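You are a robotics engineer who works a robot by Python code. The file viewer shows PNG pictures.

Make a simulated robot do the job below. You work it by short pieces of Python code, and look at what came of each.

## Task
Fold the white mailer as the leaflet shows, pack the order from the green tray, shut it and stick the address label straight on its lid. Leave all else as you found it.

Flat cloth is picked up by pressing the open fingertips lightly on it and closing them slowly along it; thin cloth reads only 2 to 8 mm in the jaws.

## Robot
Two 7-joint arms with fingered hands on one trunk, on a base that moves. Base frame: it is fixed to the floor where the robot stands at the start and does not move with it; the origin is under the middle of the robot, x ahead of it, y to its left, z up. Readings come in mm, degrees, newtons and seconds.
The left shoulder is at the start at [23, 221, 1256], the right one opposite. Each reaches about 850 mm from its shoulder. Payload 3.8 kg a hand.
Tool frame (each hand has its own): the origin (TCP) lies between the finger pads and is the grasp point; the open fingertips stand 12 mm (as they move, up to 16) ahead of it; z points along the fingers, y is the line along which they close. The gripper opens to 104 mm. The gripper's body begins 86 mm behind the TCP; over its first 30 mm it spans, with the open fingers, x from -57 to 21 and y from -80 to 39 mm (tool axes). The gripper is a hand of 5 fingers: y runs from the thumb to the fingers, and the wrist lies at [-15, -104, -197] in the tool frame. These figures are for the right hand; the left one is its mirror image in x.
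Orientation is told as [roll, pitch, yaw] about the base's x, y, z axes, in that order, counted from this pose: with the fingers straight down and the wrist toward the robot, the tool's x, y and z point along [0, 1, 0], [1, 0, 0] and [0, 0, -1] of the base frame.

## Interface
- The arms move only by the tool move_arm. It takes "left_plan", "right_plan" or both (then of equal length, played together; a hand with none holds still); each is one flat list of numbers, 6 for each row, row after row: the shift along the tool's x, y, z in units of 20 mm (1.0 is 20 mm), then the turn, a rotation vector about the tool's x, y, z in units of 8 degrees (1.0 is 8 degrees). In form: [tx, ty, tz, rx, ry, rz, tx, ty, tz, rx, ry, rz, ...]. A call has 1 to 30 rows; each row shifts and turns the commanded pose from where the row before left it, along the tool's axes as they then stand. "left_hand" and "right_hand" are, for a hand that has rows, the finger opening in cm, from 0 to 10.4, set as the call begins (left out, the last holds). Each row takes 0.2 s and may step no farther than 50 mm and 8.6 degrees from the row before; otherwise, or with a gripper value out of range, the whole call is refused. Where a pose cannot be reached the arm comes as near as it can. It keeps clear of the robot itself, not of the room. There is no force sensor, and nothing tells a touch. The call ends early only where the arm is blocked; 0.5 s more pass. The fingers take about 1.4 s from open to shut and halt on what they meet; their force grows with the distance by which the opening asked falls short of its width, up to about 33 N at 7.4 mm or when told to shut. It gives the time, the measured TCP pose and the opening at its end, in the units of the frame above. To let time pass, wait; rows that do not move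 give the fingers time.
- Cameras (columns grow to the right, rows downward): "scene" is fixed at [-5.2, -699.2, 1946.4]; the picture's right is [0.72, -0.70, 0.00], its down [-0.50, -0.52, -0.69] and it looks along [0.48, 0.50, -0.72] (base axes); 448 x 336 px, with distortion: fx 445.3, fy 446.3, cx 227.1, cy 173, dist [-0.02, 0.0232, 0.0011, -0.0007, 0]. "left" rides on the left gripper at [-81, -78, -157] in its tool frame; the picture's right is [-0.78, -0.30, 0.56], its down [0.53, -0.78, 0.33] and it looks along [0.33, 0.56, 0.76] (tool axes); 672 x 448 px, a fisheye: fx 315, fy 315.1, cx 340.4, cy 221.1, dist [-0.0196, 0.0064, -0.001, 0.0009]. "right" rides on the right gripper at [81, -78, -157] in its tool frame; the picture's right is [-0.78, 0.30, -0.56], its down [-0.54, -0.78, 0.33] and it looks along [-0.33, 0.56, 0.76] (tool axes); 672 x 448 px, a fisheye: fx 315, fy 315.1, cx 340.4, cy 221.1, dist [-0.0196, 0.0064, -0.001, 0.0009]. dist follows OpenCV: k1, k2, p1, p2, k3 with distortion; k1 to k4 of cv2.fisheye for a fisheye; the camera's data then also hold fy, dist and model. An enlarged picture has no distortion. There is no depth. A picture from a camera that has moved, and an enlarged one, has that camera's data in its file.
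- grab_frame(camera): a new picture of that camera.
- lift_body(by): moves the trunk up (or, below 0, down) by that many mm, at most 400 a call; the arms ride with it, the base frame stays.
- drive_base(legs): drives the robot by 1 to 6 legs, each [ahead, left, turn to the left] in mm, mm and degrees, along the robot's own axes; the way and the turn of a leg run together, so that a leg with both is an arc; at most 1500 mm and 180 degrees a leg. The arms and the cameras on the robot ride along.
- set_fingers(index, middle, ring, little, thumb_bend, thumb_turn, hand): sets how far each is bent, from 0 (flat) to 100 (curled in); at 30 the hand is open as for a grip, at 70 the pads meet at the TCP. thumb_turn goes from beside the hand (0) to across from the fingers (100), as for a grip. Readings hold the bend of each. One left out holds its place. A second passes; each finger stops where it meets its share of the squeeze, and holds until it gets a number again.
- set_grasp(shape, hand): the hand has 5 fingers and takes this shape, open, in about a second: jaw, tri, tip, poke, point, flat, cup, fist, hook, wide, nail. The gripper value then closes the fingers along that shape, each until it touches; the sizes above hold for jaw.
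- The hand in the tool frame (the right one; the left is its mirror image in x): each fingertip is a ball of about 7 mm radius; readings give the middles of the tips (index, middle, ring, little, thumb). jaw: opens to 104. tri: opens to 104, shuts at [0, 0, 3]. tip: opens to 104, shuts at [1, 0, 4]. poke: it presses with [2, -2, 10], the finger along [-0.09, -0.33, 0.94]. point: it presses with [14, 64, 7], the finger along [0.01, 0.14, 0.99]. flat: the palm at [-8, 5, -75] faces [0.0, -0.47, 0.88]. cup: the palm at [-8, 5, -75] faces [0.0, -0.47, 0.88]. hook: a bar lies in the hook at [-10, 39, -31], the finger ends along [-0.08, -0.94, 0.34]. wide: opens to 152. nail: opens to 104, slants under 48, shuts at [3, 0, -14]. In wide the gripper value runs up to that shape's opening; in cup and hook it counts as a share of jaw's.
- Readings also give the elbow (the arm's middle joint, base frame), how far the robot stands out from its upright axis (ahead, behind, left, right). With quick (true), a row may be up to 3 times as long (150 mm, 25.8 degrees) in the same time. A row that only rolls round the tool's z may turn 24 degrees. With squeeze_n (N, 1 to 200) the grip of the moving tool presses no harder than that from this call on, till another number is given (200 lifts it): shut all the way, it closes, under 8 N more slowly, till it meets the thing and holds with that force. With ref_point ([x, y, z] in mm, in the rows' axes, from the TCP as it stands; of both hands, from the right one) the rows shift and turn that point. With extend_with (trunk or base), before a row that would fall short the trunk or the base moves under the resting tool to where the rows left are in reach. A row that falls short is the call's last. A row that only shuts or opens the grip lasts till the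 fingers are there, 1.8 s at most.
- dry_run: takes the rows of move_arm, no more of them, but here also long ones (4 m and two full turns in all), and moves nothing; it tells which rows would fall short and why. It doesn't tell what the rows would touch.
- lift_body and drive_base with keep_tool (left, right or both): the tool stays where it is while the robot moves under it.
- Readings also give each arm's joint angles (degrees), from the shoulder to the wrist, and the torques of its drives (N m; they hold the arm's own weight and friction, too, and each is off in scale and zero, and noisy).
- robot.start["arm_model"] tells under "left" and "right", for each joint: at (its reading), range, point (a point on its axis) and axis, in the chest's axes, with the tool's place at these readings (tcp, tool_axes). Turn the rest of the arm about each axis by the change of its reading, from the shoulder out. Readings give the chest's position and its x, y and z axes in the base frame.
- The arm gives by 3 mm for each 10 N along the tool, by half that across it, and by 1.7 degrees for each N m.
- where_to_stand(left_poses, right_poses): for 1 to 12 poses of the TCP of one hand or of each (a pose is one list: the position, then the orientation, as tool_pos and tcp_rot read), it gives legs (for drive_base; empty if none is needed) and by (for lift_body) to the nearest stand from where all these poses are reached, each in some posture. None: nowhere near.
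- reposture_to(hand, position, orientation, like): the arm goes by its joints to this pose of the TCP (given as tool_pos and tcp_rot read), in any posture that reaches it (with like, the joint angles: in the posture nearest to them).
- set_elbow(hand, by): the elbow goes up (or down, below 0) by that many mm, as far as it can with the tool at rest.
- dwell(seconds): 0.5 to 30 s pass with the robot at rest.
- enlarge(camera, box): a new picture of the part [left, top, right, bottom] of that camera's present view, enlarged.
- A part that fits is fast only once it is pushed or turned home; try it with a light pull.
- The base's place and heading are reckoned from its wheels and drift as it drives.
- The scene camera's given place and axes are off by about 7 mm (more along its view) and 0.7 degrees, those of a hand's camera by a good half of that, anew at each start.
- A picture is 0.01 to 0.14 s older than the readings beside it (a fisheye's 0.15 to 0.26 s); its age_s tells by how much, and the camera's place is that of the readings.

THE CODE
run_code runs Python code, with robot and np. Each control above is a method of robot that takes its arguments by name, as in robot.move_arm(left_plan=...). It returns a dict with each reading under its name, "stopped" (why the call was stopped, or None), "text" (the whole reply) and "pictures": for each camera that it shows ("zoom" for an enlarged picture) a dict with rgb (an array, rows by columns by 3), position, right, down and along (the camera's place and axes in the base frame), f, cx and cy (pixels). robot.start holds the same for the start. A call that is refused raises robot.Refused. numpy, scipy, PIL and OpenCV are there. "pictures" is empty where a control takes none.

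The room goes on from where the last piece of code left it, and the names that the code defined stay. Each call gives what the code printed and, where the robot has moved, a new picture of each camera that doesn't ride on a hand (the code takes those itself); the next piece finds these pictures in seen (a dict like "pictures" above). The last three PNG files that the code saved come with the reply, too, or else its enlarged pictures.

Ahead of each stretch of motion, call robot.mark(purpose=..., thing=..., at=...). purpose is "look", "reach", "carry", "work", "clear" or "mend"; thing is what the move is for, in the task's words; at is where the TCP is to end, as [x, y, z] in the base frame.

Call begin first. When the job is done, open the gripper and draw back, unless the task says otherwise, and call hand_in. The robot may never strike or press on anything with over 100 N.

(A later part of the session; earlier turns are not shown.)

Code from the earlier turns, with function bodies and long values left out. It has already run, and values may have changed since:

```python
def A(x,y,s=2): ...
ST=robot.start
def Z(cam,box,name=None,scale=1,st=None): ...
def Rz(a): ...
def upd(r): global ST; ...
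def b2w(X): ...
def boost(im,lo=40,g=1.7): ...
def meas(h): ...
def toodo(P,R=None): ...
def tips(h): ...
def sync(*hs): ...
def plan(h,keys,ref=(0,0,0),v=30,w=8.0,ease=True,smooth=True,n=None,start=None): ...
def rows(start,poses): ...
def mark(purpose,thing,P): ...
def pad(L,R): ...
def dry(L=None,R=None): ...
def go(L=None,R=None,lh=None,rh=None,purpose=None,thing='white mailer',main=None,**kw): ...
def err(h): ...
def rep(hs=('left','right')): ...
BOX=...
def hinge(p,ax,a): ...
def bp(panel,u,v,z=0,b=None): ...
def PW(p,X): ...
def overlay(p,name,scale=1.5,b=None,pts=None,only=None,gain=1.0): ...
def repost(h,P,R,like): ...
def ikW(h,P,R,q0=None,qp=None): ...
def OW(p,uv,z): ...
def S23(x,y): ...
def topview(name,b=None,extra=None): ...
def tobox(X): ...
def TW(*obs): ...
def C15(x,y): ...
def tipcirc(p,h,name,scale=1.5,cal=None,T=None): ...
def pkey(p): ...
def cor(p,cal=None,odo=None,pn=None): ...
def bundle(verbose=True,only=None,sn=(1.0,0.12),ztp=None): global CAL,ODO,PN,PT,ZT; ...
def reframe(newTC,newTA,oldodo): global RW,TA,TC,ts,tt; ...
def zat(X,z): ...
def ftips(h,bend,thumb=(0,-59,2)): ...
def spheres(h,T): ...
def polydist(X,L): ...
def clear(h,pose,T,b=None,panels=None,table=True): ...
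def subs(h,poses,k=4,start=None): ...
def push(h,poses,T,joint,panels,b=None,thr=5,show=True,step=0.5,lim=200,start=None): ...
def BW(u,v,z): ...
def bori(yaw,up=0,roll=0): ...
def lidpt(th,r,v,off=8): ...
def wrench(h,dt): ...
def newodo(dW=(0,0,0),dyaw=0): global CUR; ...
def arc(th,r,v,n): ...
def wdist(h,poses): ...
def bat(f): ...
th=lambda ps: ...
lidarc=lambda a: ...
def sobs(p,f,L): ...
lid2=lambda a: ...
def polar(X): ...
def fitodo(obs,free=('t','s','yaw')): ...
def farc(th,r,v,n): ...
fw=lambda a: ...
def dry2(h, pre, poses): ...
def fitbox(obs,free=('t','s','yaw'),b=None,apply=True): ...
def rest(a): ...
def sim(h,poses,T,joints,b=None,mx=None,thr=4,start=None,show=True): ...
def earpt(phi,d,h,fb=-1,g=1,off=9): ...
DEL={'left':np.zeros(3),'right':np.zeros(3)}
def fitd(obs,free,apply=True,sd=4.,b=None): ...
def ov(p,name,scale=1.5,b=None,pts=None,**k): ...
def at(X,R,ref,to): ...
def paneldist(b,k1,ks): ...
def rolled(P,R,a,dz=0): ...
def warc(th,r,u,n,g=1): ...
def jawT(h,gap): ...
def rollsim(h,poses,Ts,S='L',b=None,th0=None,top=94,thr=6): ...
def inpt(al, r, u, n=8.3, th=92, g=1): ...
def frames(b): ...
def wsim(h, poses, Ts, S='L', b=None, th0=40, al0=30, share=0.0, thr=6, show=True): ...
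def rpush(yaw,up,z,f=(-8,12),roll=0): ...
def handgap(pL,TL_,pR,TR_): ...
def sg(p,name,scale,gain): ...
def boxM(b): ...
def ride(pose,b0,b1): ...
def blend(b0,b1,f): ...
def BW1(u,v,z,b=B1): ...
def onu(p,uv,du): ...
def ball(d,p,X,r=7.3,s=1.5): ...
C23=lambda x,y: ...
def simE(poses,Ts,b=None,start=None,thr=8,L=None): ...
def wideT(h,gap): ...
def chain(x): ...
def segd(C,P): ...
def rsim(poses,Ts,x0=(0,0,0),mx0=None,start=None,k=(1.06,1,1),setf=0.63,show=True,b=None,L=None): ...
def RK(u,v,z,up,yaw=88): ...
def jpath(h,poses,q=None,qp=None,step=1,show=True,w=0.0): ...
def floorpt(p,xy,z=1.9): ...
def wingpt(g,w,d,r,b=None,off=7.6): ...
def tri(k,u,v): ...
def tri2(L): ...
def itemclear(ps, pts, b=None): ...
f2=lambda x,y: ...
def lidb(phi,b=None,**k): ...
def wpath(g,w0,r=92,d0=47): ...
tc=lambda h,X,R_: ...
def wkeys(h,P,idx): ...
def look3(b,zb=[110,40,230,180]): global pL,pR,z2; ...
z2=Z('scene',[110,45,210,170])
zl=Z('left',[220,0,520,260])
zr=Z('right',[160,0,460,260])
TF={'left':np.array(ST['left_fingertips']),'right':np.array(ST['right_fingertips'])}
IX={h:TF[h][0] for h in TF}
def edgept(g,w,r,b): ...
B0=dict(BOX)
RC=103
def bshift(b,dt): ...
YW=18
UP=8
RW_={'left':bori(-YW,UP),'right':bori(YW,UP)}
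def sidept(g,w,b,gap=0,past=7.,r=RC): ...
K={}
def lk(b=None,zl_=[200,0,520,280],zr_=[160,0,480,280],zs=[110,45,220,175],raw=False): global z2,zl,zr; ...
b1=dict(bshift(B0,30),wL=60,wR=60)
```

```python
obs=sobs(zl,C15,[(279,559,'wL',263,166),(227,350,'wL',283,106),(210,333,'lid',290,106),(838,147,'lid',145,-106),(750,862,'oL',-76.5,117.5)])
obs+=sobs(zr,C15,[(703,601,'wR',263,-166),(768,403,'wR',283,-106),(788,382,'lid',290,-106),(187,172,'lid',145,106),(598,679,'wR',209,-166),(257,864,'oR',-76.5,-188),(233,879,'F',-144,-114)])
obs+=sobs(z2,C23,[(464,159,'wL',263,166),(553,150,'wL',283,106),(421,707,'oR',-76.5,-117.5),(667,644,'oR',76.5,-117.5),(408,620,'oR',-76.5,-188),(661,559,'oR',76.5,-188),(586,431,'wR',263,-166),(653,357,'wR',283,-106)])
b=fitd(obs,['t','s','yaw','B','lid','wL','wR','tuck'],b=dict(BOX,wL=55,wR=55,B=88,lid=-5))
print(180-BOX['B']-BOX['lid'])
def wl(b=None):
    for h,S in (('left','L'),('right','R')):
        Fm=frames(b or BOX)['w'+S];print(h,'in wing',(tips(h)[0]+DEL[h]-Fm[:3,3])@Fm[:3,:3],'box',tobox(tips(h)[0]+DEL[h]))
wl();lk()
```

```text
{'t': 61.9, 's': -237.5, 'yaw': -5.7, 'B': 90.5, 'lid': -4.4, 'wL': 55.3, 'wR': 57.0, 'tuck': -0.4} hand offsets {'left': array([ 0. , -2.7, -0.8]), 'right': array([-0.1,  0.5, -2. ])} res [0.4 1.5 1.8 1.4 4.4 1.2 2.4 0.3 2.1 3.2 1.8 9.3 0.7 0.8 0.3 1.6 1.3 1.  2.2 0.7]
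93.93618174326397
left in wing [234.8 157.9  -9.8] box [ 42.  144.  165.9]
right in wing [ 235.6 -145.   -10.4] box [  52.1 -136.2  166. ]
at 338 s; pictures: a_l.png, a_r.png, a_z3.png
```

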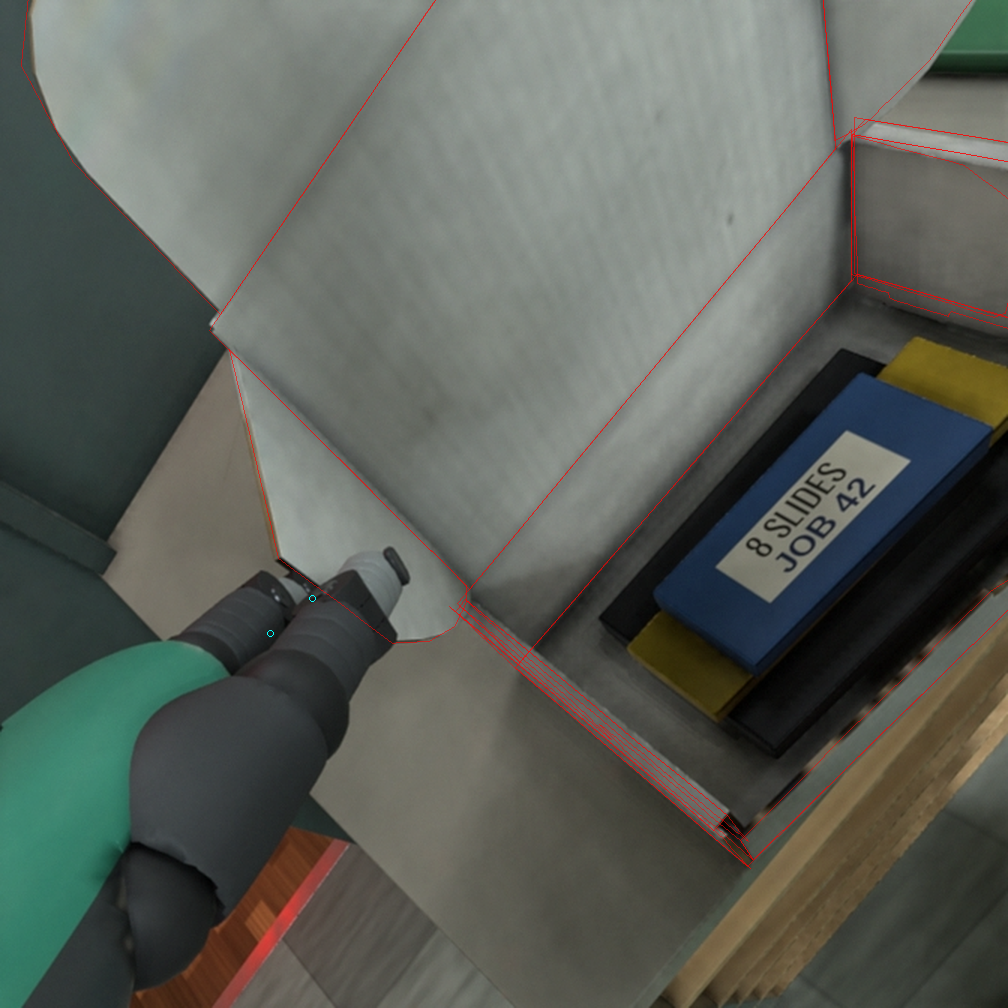

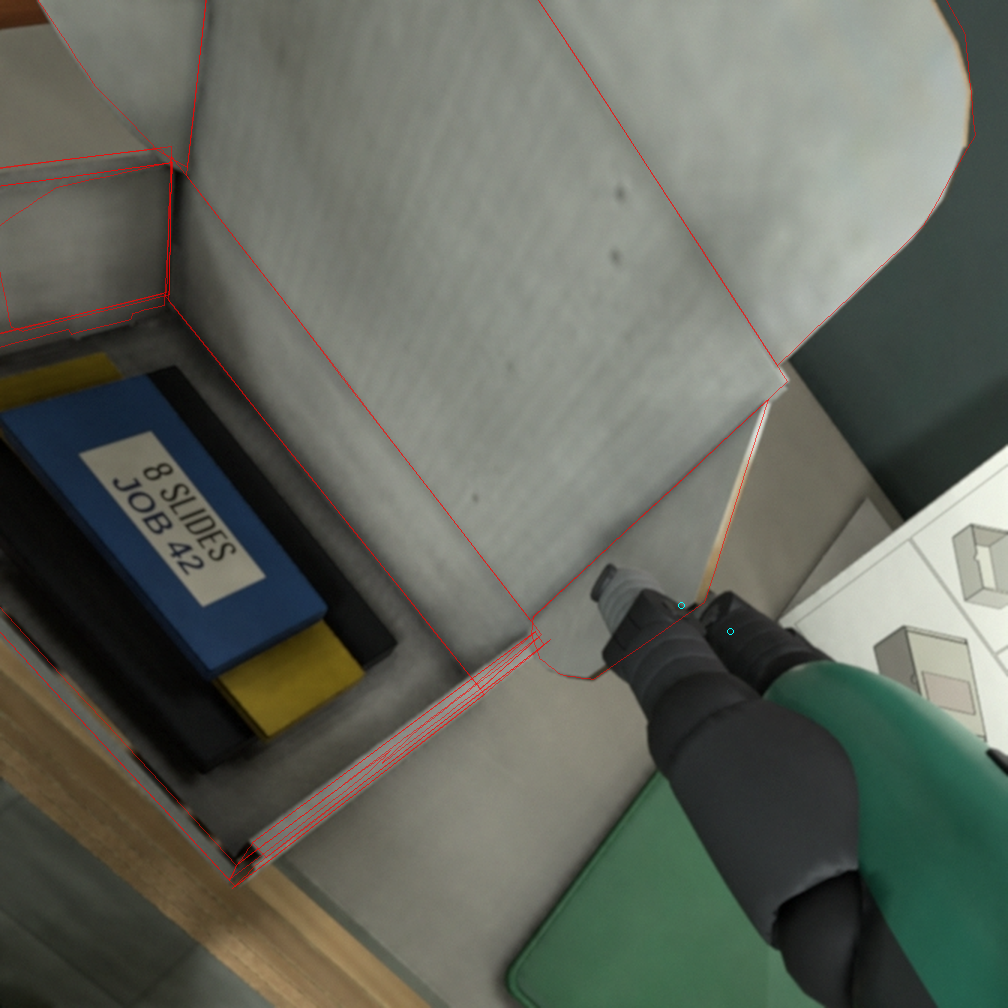

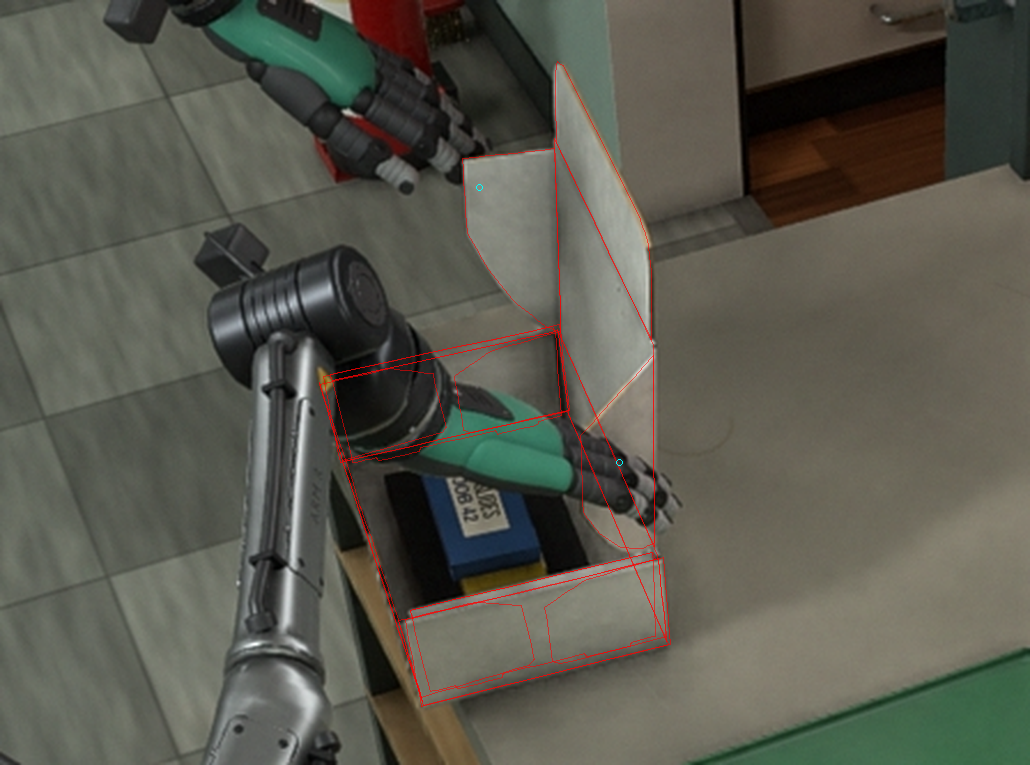

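```python
B1=dict(BOX);DD={'left':(53.5,51.),'right':(40.5,38.)};RR={'left':92.6,'right':93.5}
def lidp(phi,dt=0,B=None,b=None):
    b=bshift(b or B1,dt);b['B']=B if B else min(94.,90.5+(94-phi)*0.4);b['lid']=180-b['B']-phi;return b
K={}
for g,h,S in((1,'left','L'),(-1,'right','R')):
    keys=[(wingpt(g,w,d,RR[h],lidp(phi),off=7.4)-DEL[h],None) for w,d,phi in ((76,DD[h][0],90),(90,DD[h][0]-1.5,86),(99,DD[h][1],81),(100,DD[h][1],74))]
    K[h]=plan(h,keys,ref=IX[h],v=6,n=11)
    print(len(K[h]),[tobox(p+R_@IX[h]+DEL[h]).round().tolist() for p,R_ in K[h]],wdist(h,K[h]))
print(handgap(K['left'][-1],TF['left'],K['right'][-1],TF['right']))
r=dry(K['left'],K['right'])
if 'every row' in r['text']:
    go(K['left'],K['right'],purpose='work',thing='white mailer lid wings',main='right');rep();print(ST['left_fingertips'][0],ST['right_fingertips'][0]);lk(dict(lidp(74),wL=100,wR=100))
```

```text
13 [[40.0, 139.0, 165.0], [35.0, 136.0, 165.0], [31.0, 133.0, 165.0], [27.0, 129.0, 164.0], [22.0, 126.0, 163.0], [19.0, 122.0, 162.0], [15.0, 117.0, 161.0], [12.0, 113.0, 160.0], [9.0, 109.0, 158.0], [6.0, 105.0, 155.0], [1.0, 104.0, 151.0], [-3.0, 104.0, 148.0], [-5.0, 104.0, 146.0]] [348 343 337 333 328 323 320 316 312 309 305 302 300]
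11 [[49.0, -135.0, 165.0], [44.0, -131.0, 165.0], [40.0, -127.0, 165.0], [36.0, -123.0, 164.0], [31.0, -119.0, 164.0], [27.0, -115.0, 162.0], [23.0, -111.0, 161.0], [19.0, -108.0, 158.0], [14.0, -106.0, 155.0], [10.0, -106.0, 152.0], [7.0, -106.0, 150.0]] [315 312 309 306 304 302 300 298 295 291 289]
(116, 'cam', 'cam')
dry 13 rows: every row is in reach
left fingertips at the last pose, as now bent (base frame): [[697.0, 435.0, 996.0], [719.0, 447.0, 988.0], [727.0, 467.0, 995.0], [727.0, 498.0, 1009.0], [650.0, 438.0, 1023.0]]
right fingertips at the last pose, as now bent (base frame): [[621.0, 236.0, 1002.0], [628.0, 212.0, 996.0], [616.0, 191.0, 1001.0], [594.0, 171.0, 1016.0], [587.0, 267.0, 1029.0]]
t 341.2 stopped None chest [192.2, 443.6, 1258.3]
left W [-19.3 -81.  133.4] [ -0.1   7.8 -22.1] err [ 0.3  1.5 -0.9] [-0.2 -0.1  0.3] gap 0.0 bend [0.0, 0.0, 0.0, 0.0, 70.0, 0.0]
   q [18.0, 62.1, -22.5, 133.7, 53.8, -78.6, 26.9] tq [8.75, 5.22, 5.34, 2.78, -0.04, 0.98, -0.07]
   tipsW [[67.5, -129.0, 144.9], [84.3, -111.0, 137.8], [85.0, -89.0, 143.5], [75.8, -59.7, 158.9], [22.7, -142.3, 172.8]]
right W [ -35.3 -377.5  139.5] [-0.2  8.  13.5] err [-0.7  1.4 -0.8] [-0.2 -0.  -0.1] gap 96.0 bend [1.0, 0.0, 0.0, 1.0, 70.0, 0.0]
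   q [55.4, 51.9, -65.2, 136.0, 44.4, -88.3, 61.9] tq [10.65, 1.24, 4.94, 3.31, -0.48, 0.6, -0.05]
   tipsW [[57.6, -342.1, 150.7], [74.1, -362.3, 145.2], [68.8, -386.2, 150.5], [54.8, -411.7, 164.9], [16.4, -323.6, 177.7]]
[-12.0, 96.0, -24.7] [12.5, 96.1, -24.8]
at 342 s; pictures: scene, a_l.png, a_r.png, a_z3.png
```

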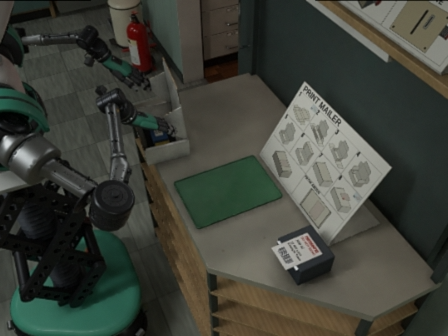

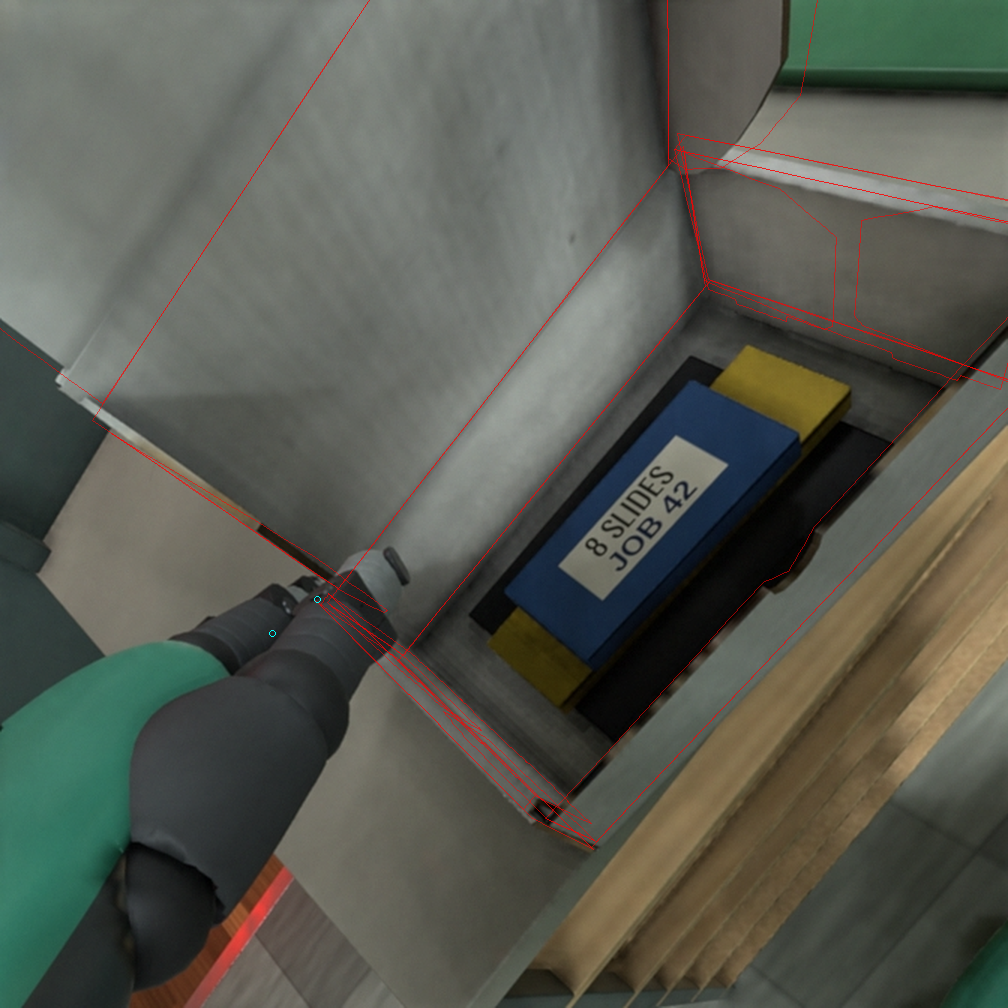

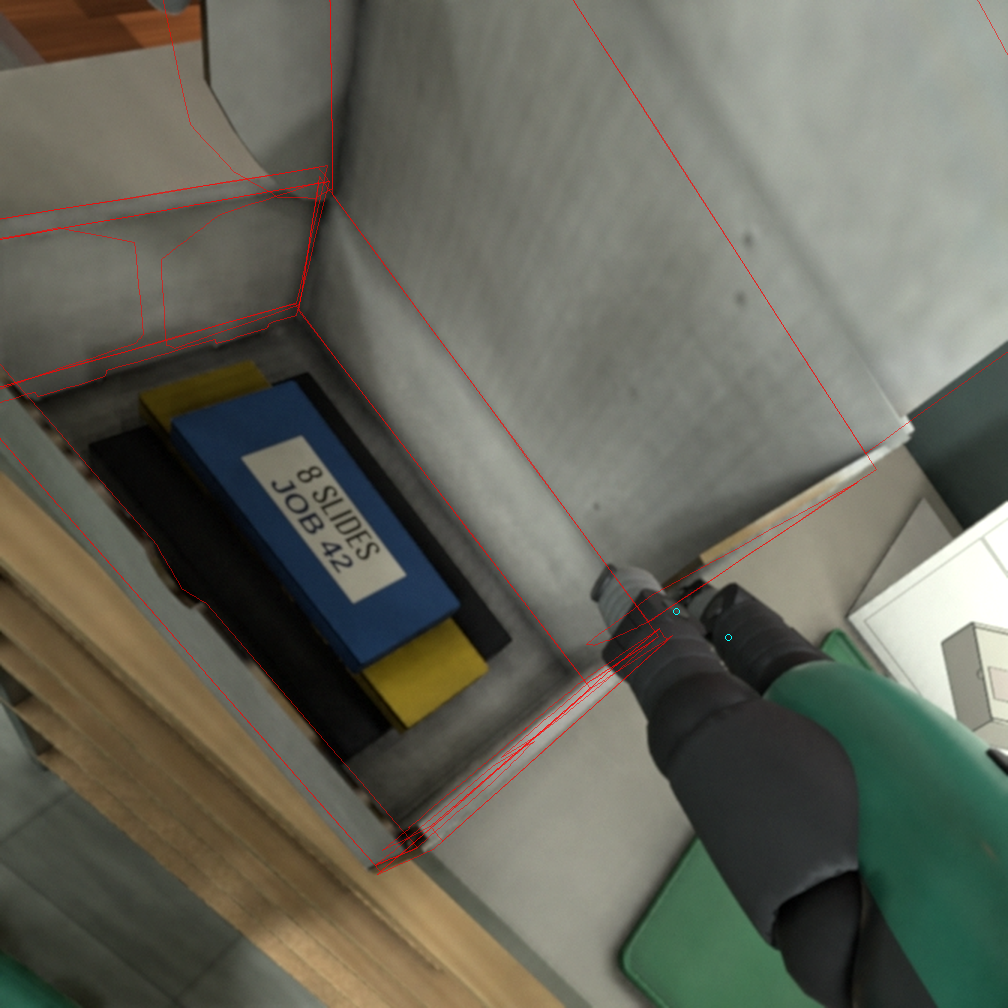

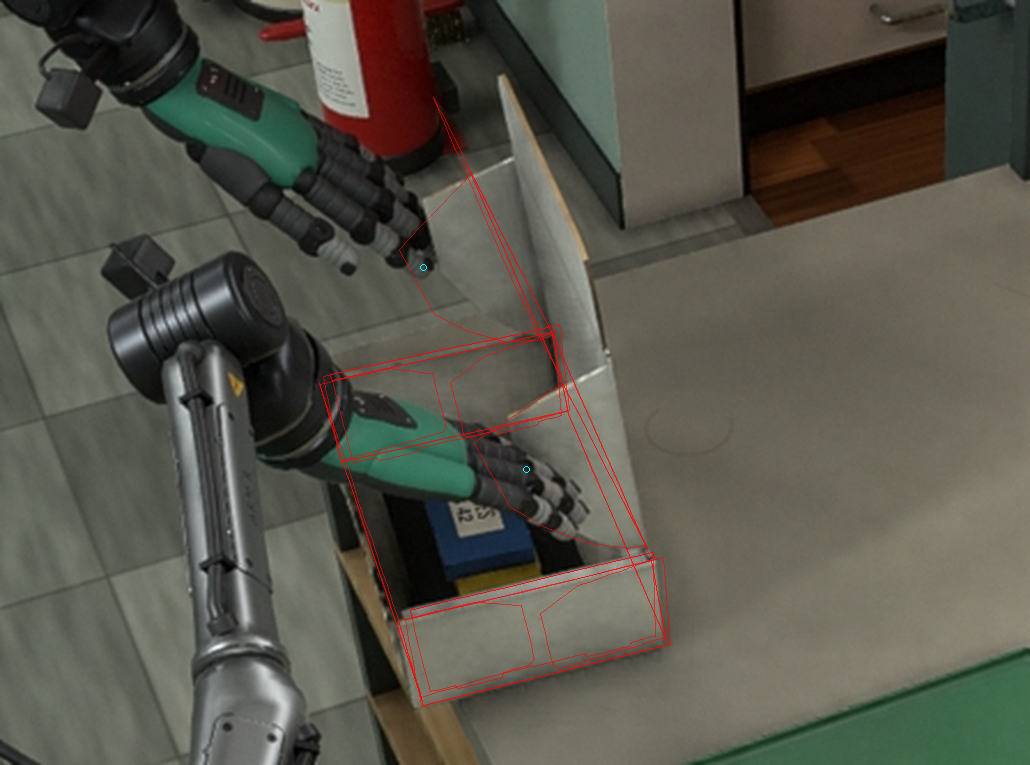

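```python
zl=Z('left',[200,0,520,280]);zr=Z('right',[160,0,480,280]);z2=Z('scene',[130,55,190,150]);sg(zl,'a_l.png',1.5,1.4);sg(zr,'a_r.png',1.5,1.4);sg(z2,'a_z3.png',3,1.6);print(z2['rgb'].shape)
```

```text
(333, 448, 3)
at 342 s; pictures: a_l.png, a_r.png, a_z3.png
```

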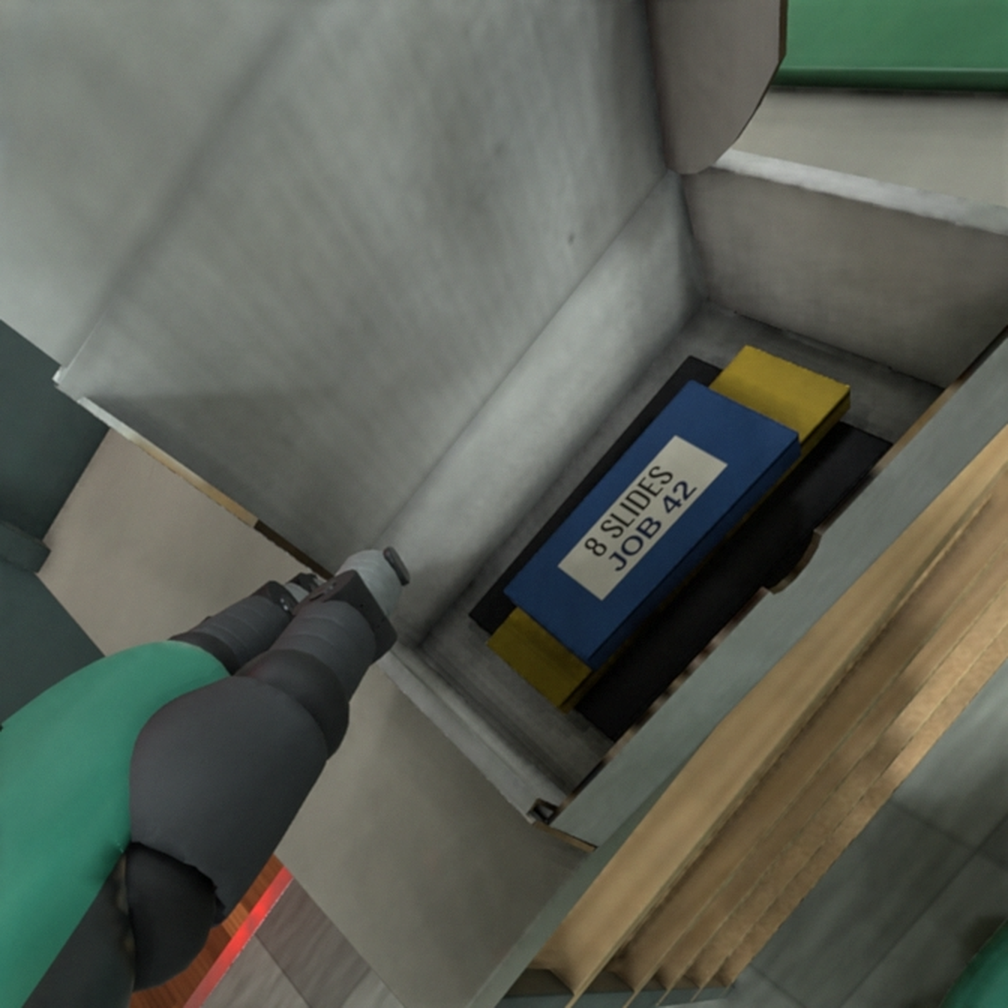

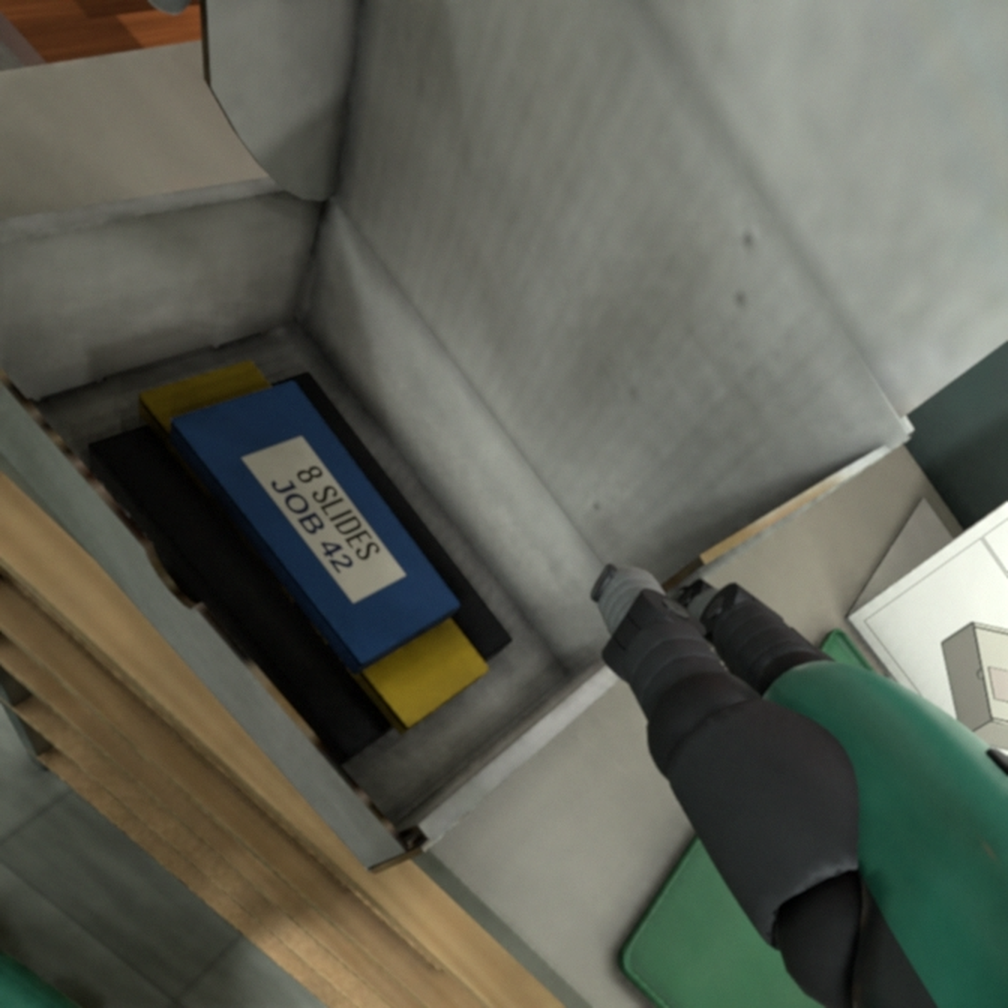

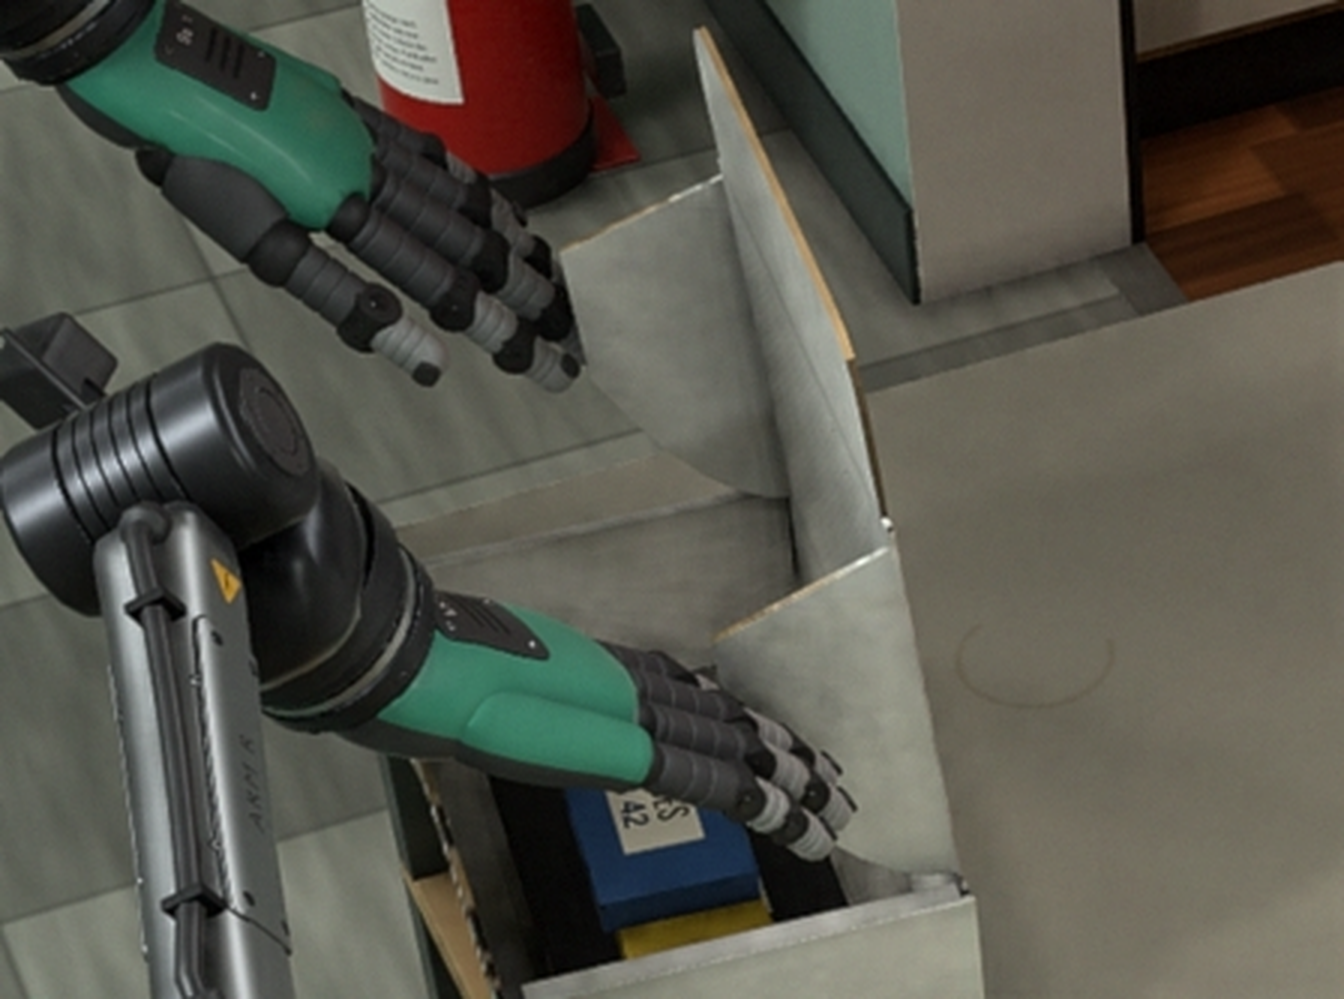

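```python
f3=lambda x,y:A(x,y,3)
obs=sobs(zl,C15,[(258,524,'wL',263,166),(78,400,'wL',283,106),(55,379,'lid',290,106),(672,170,'lid',145,-106),(596,849,'oL',-76.5,117.5),(783,50,'wR',209,-166),(530,820,'oL',-76.5,188)])
obs+=sobs(zr,C15,[(701,557,'wR',263,-166),(896,441,'wR',283,-106),(913,431,'lid',290,-106),(333,198,'lid',145,106),(207,78,'wL',209,166),(424,847,'oR',-76.5,-188),(372,870,'oR',-76.5,-117.5)])
obs+=sobs(z2,f3,[(561,250,'wL',263,166),(722,177,'wL',283,106),(973,897,'oR',76.5,-188),(715,640,'wR',263,-166),(887,549,'wR',283,-106)])
b=fitd(obs,['t','s','yaw','B','lid','wL','wR'],b=dict(BOX,wL=95,wR=95,B=93,lid=0))
print(180-BOX['B']-BOX['lid'])
def wl(b=None):
    for h,S in (('left','L'),('right','R')):
        Fm=frames(b or BOX)['w'+S]
        for i in (0,1):
            y=(tips(h)[i]+DEL[h]-Fm[:3,3])@Fm[:3,:3]/0.988;print(h,i,'r,d,off',np.round([y[0]-145,abs(y[1])-106,y[2]],1),'box',tobox(tips(h)[i]+DEL[h]))
wl();ov(zl,'a_l.png',1.5,gain=1.4,pts=tips('left')+DEL['left']);ov(zr,'a_r.png',1.5,gain=1.4,pts=tips('right')+DEL['right']);ov(z2,'a_z3.png',3,gain=1.6,pts=np.r_[tips('left')+DEL['left'],tips('right')+DEL['right']])
```

```text
{'t': 64.9, 's': -236.5, 'yaw': -6.1, 'B': 92.9, 'lid': 4.3, 'wL': 96.4, 'wR': 97.4} hand offsets {'left': array([ 4.1, -1.3,  1.1]), 'right': array([ 2.6, -0.3,  0.4])} res [ 5.7  0.8  2.6  1.   1.3  0.6  2.2  4.7  3.6  1.1  1.   1.6  0.9  1.2 12.7  1.2  6.9  2.6  1.1]
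82.74826347959106
left 0 r,d,off [84.2 65.4 -8.3] box [ -4.5 106.3 146. ]
left 1 r,d,off [ 75.2  49.4 -26.5] box [ 10.3 126.1 138.9]
right 0 r,d,off [87.8 53.7 -7.4] box [   6.5 -105.8  151. ]
right 1 r,d,off [ 80.   33.6 -23.4] box [  25.1 -124.1  145.6]
at 342 s; pictures: a_l.png, a_r.png, a_z3.png
```

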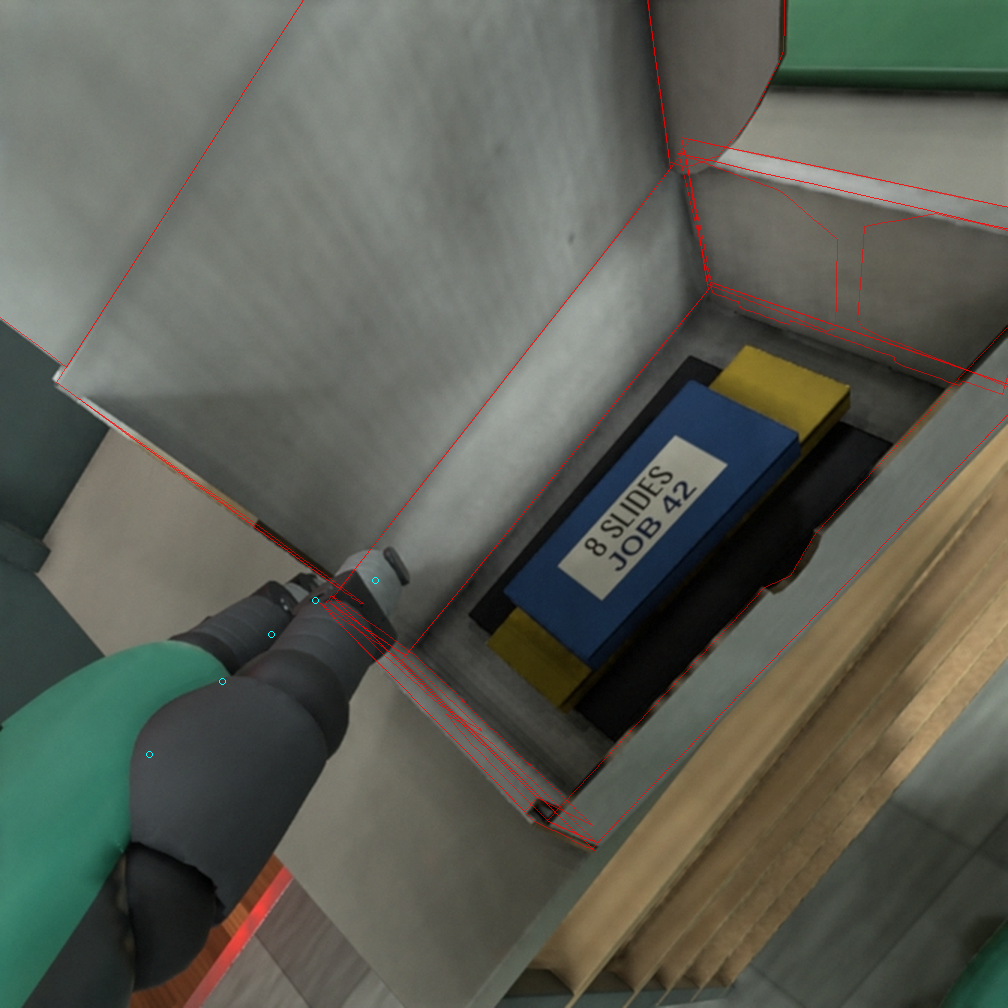

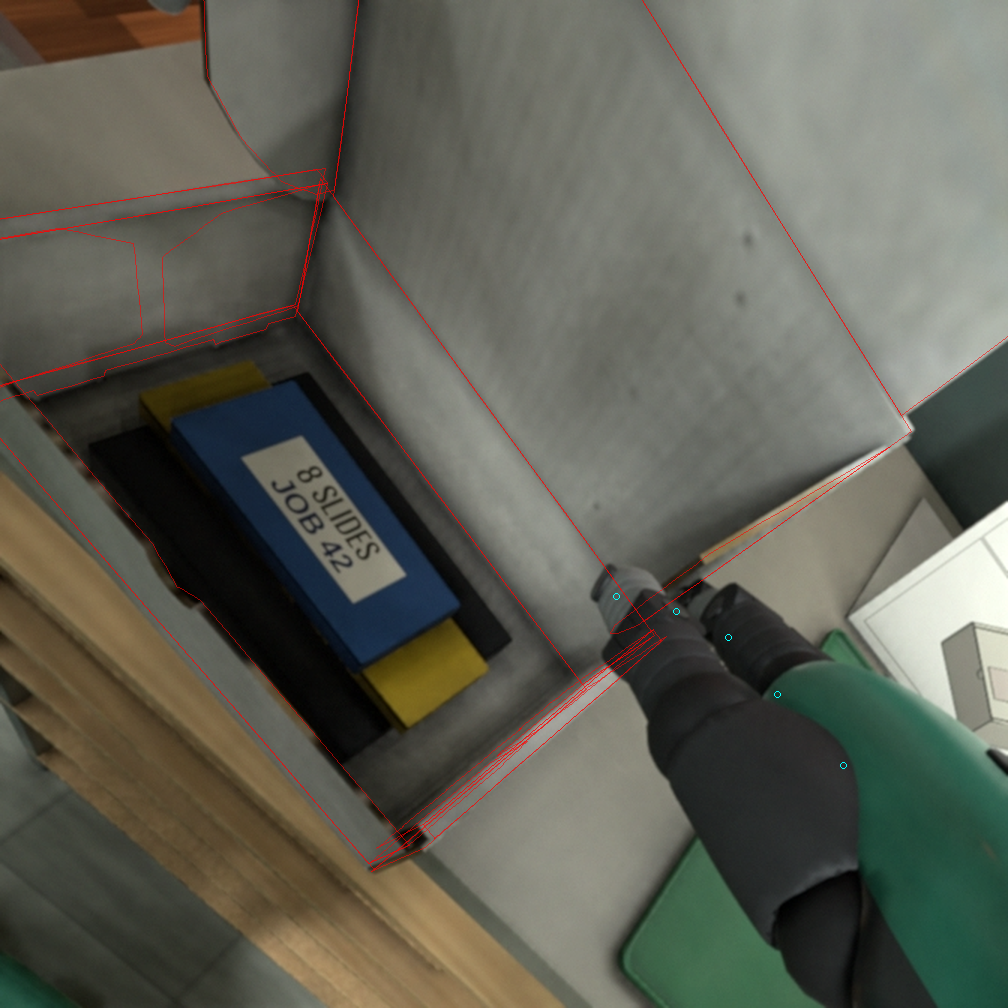

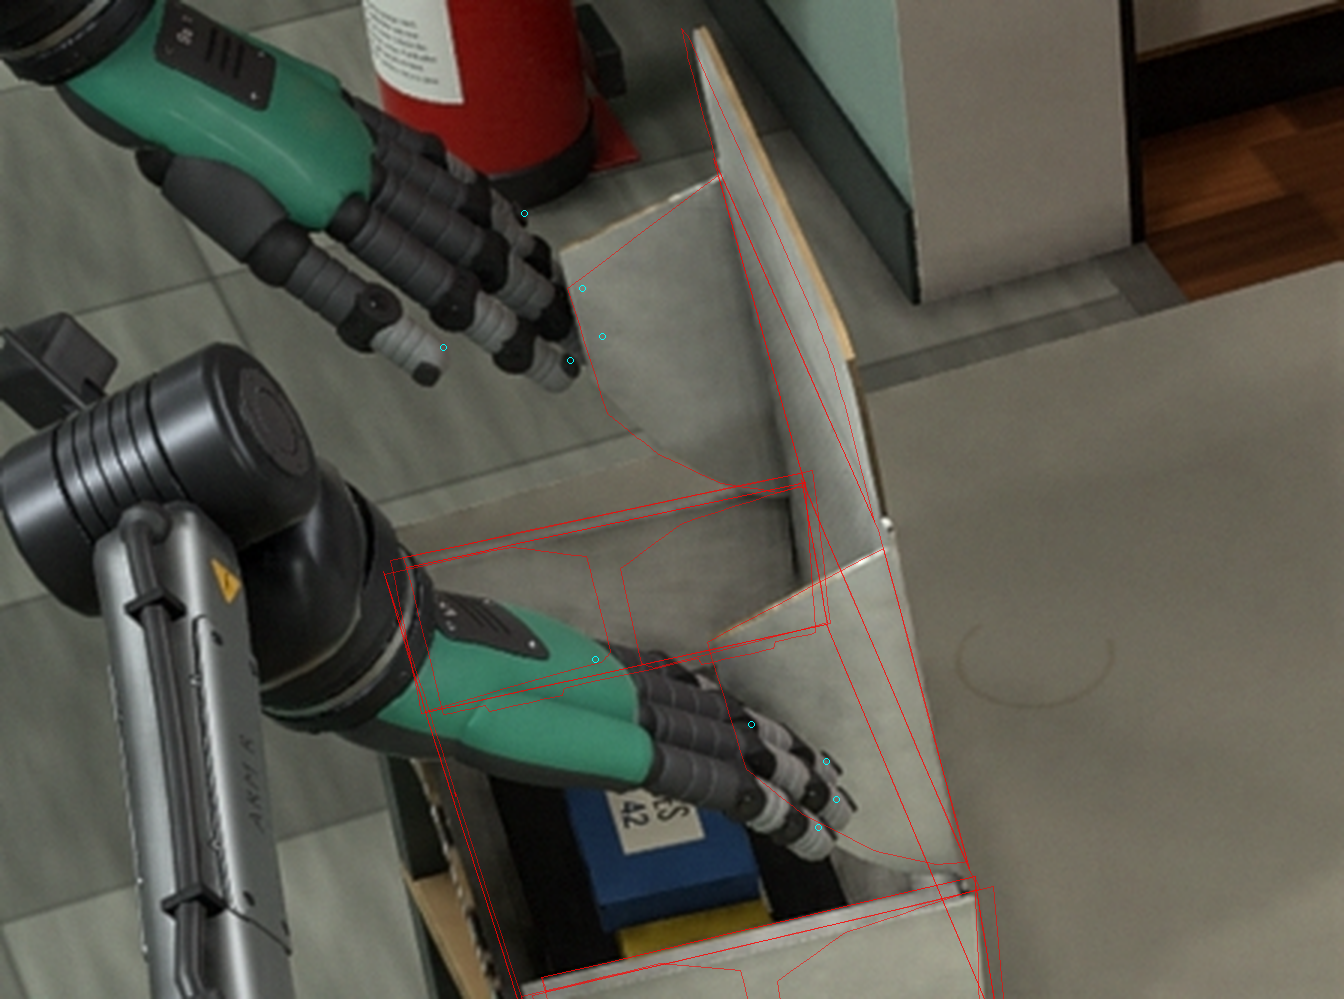

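```python
upd(robot.dwell(seconds=0.5));print(ST['t'],ST['left_fingertips'],ST['right_fingertips'])
zl=Z('left',[200,0,520,280]);zr=Z('right',[160,0,480,280]);z2=Z('scene',[130,55,190,150]);sg(zl,'a_l.png',1.5,1.4);sg(zr,'a_r.png',1.5,1.4);sg(z2,'a_z3.png',3,1.6);print(zl.get('age_s'),z2.get('age_s'))
```

```text
342.0 [[-12.4, 93.9, -22.0], [10.9, 106.4, -19.8], [31.7, 97.4, -23.6], [55.4, 76.0, -36.2], [-41.1, 56.0, -47.3]] [[10.9, 95.0, -23.8], [-11.0, 108.1, -20.9], [-33.0, 96.7, -24.6], [-54.5, 75.3, -36.0], [40.1, 57.0, -46.7]]
0.248 0.051
at 342 s; pictures: scene, a_l.png, a_r.png, a_z3.png
```

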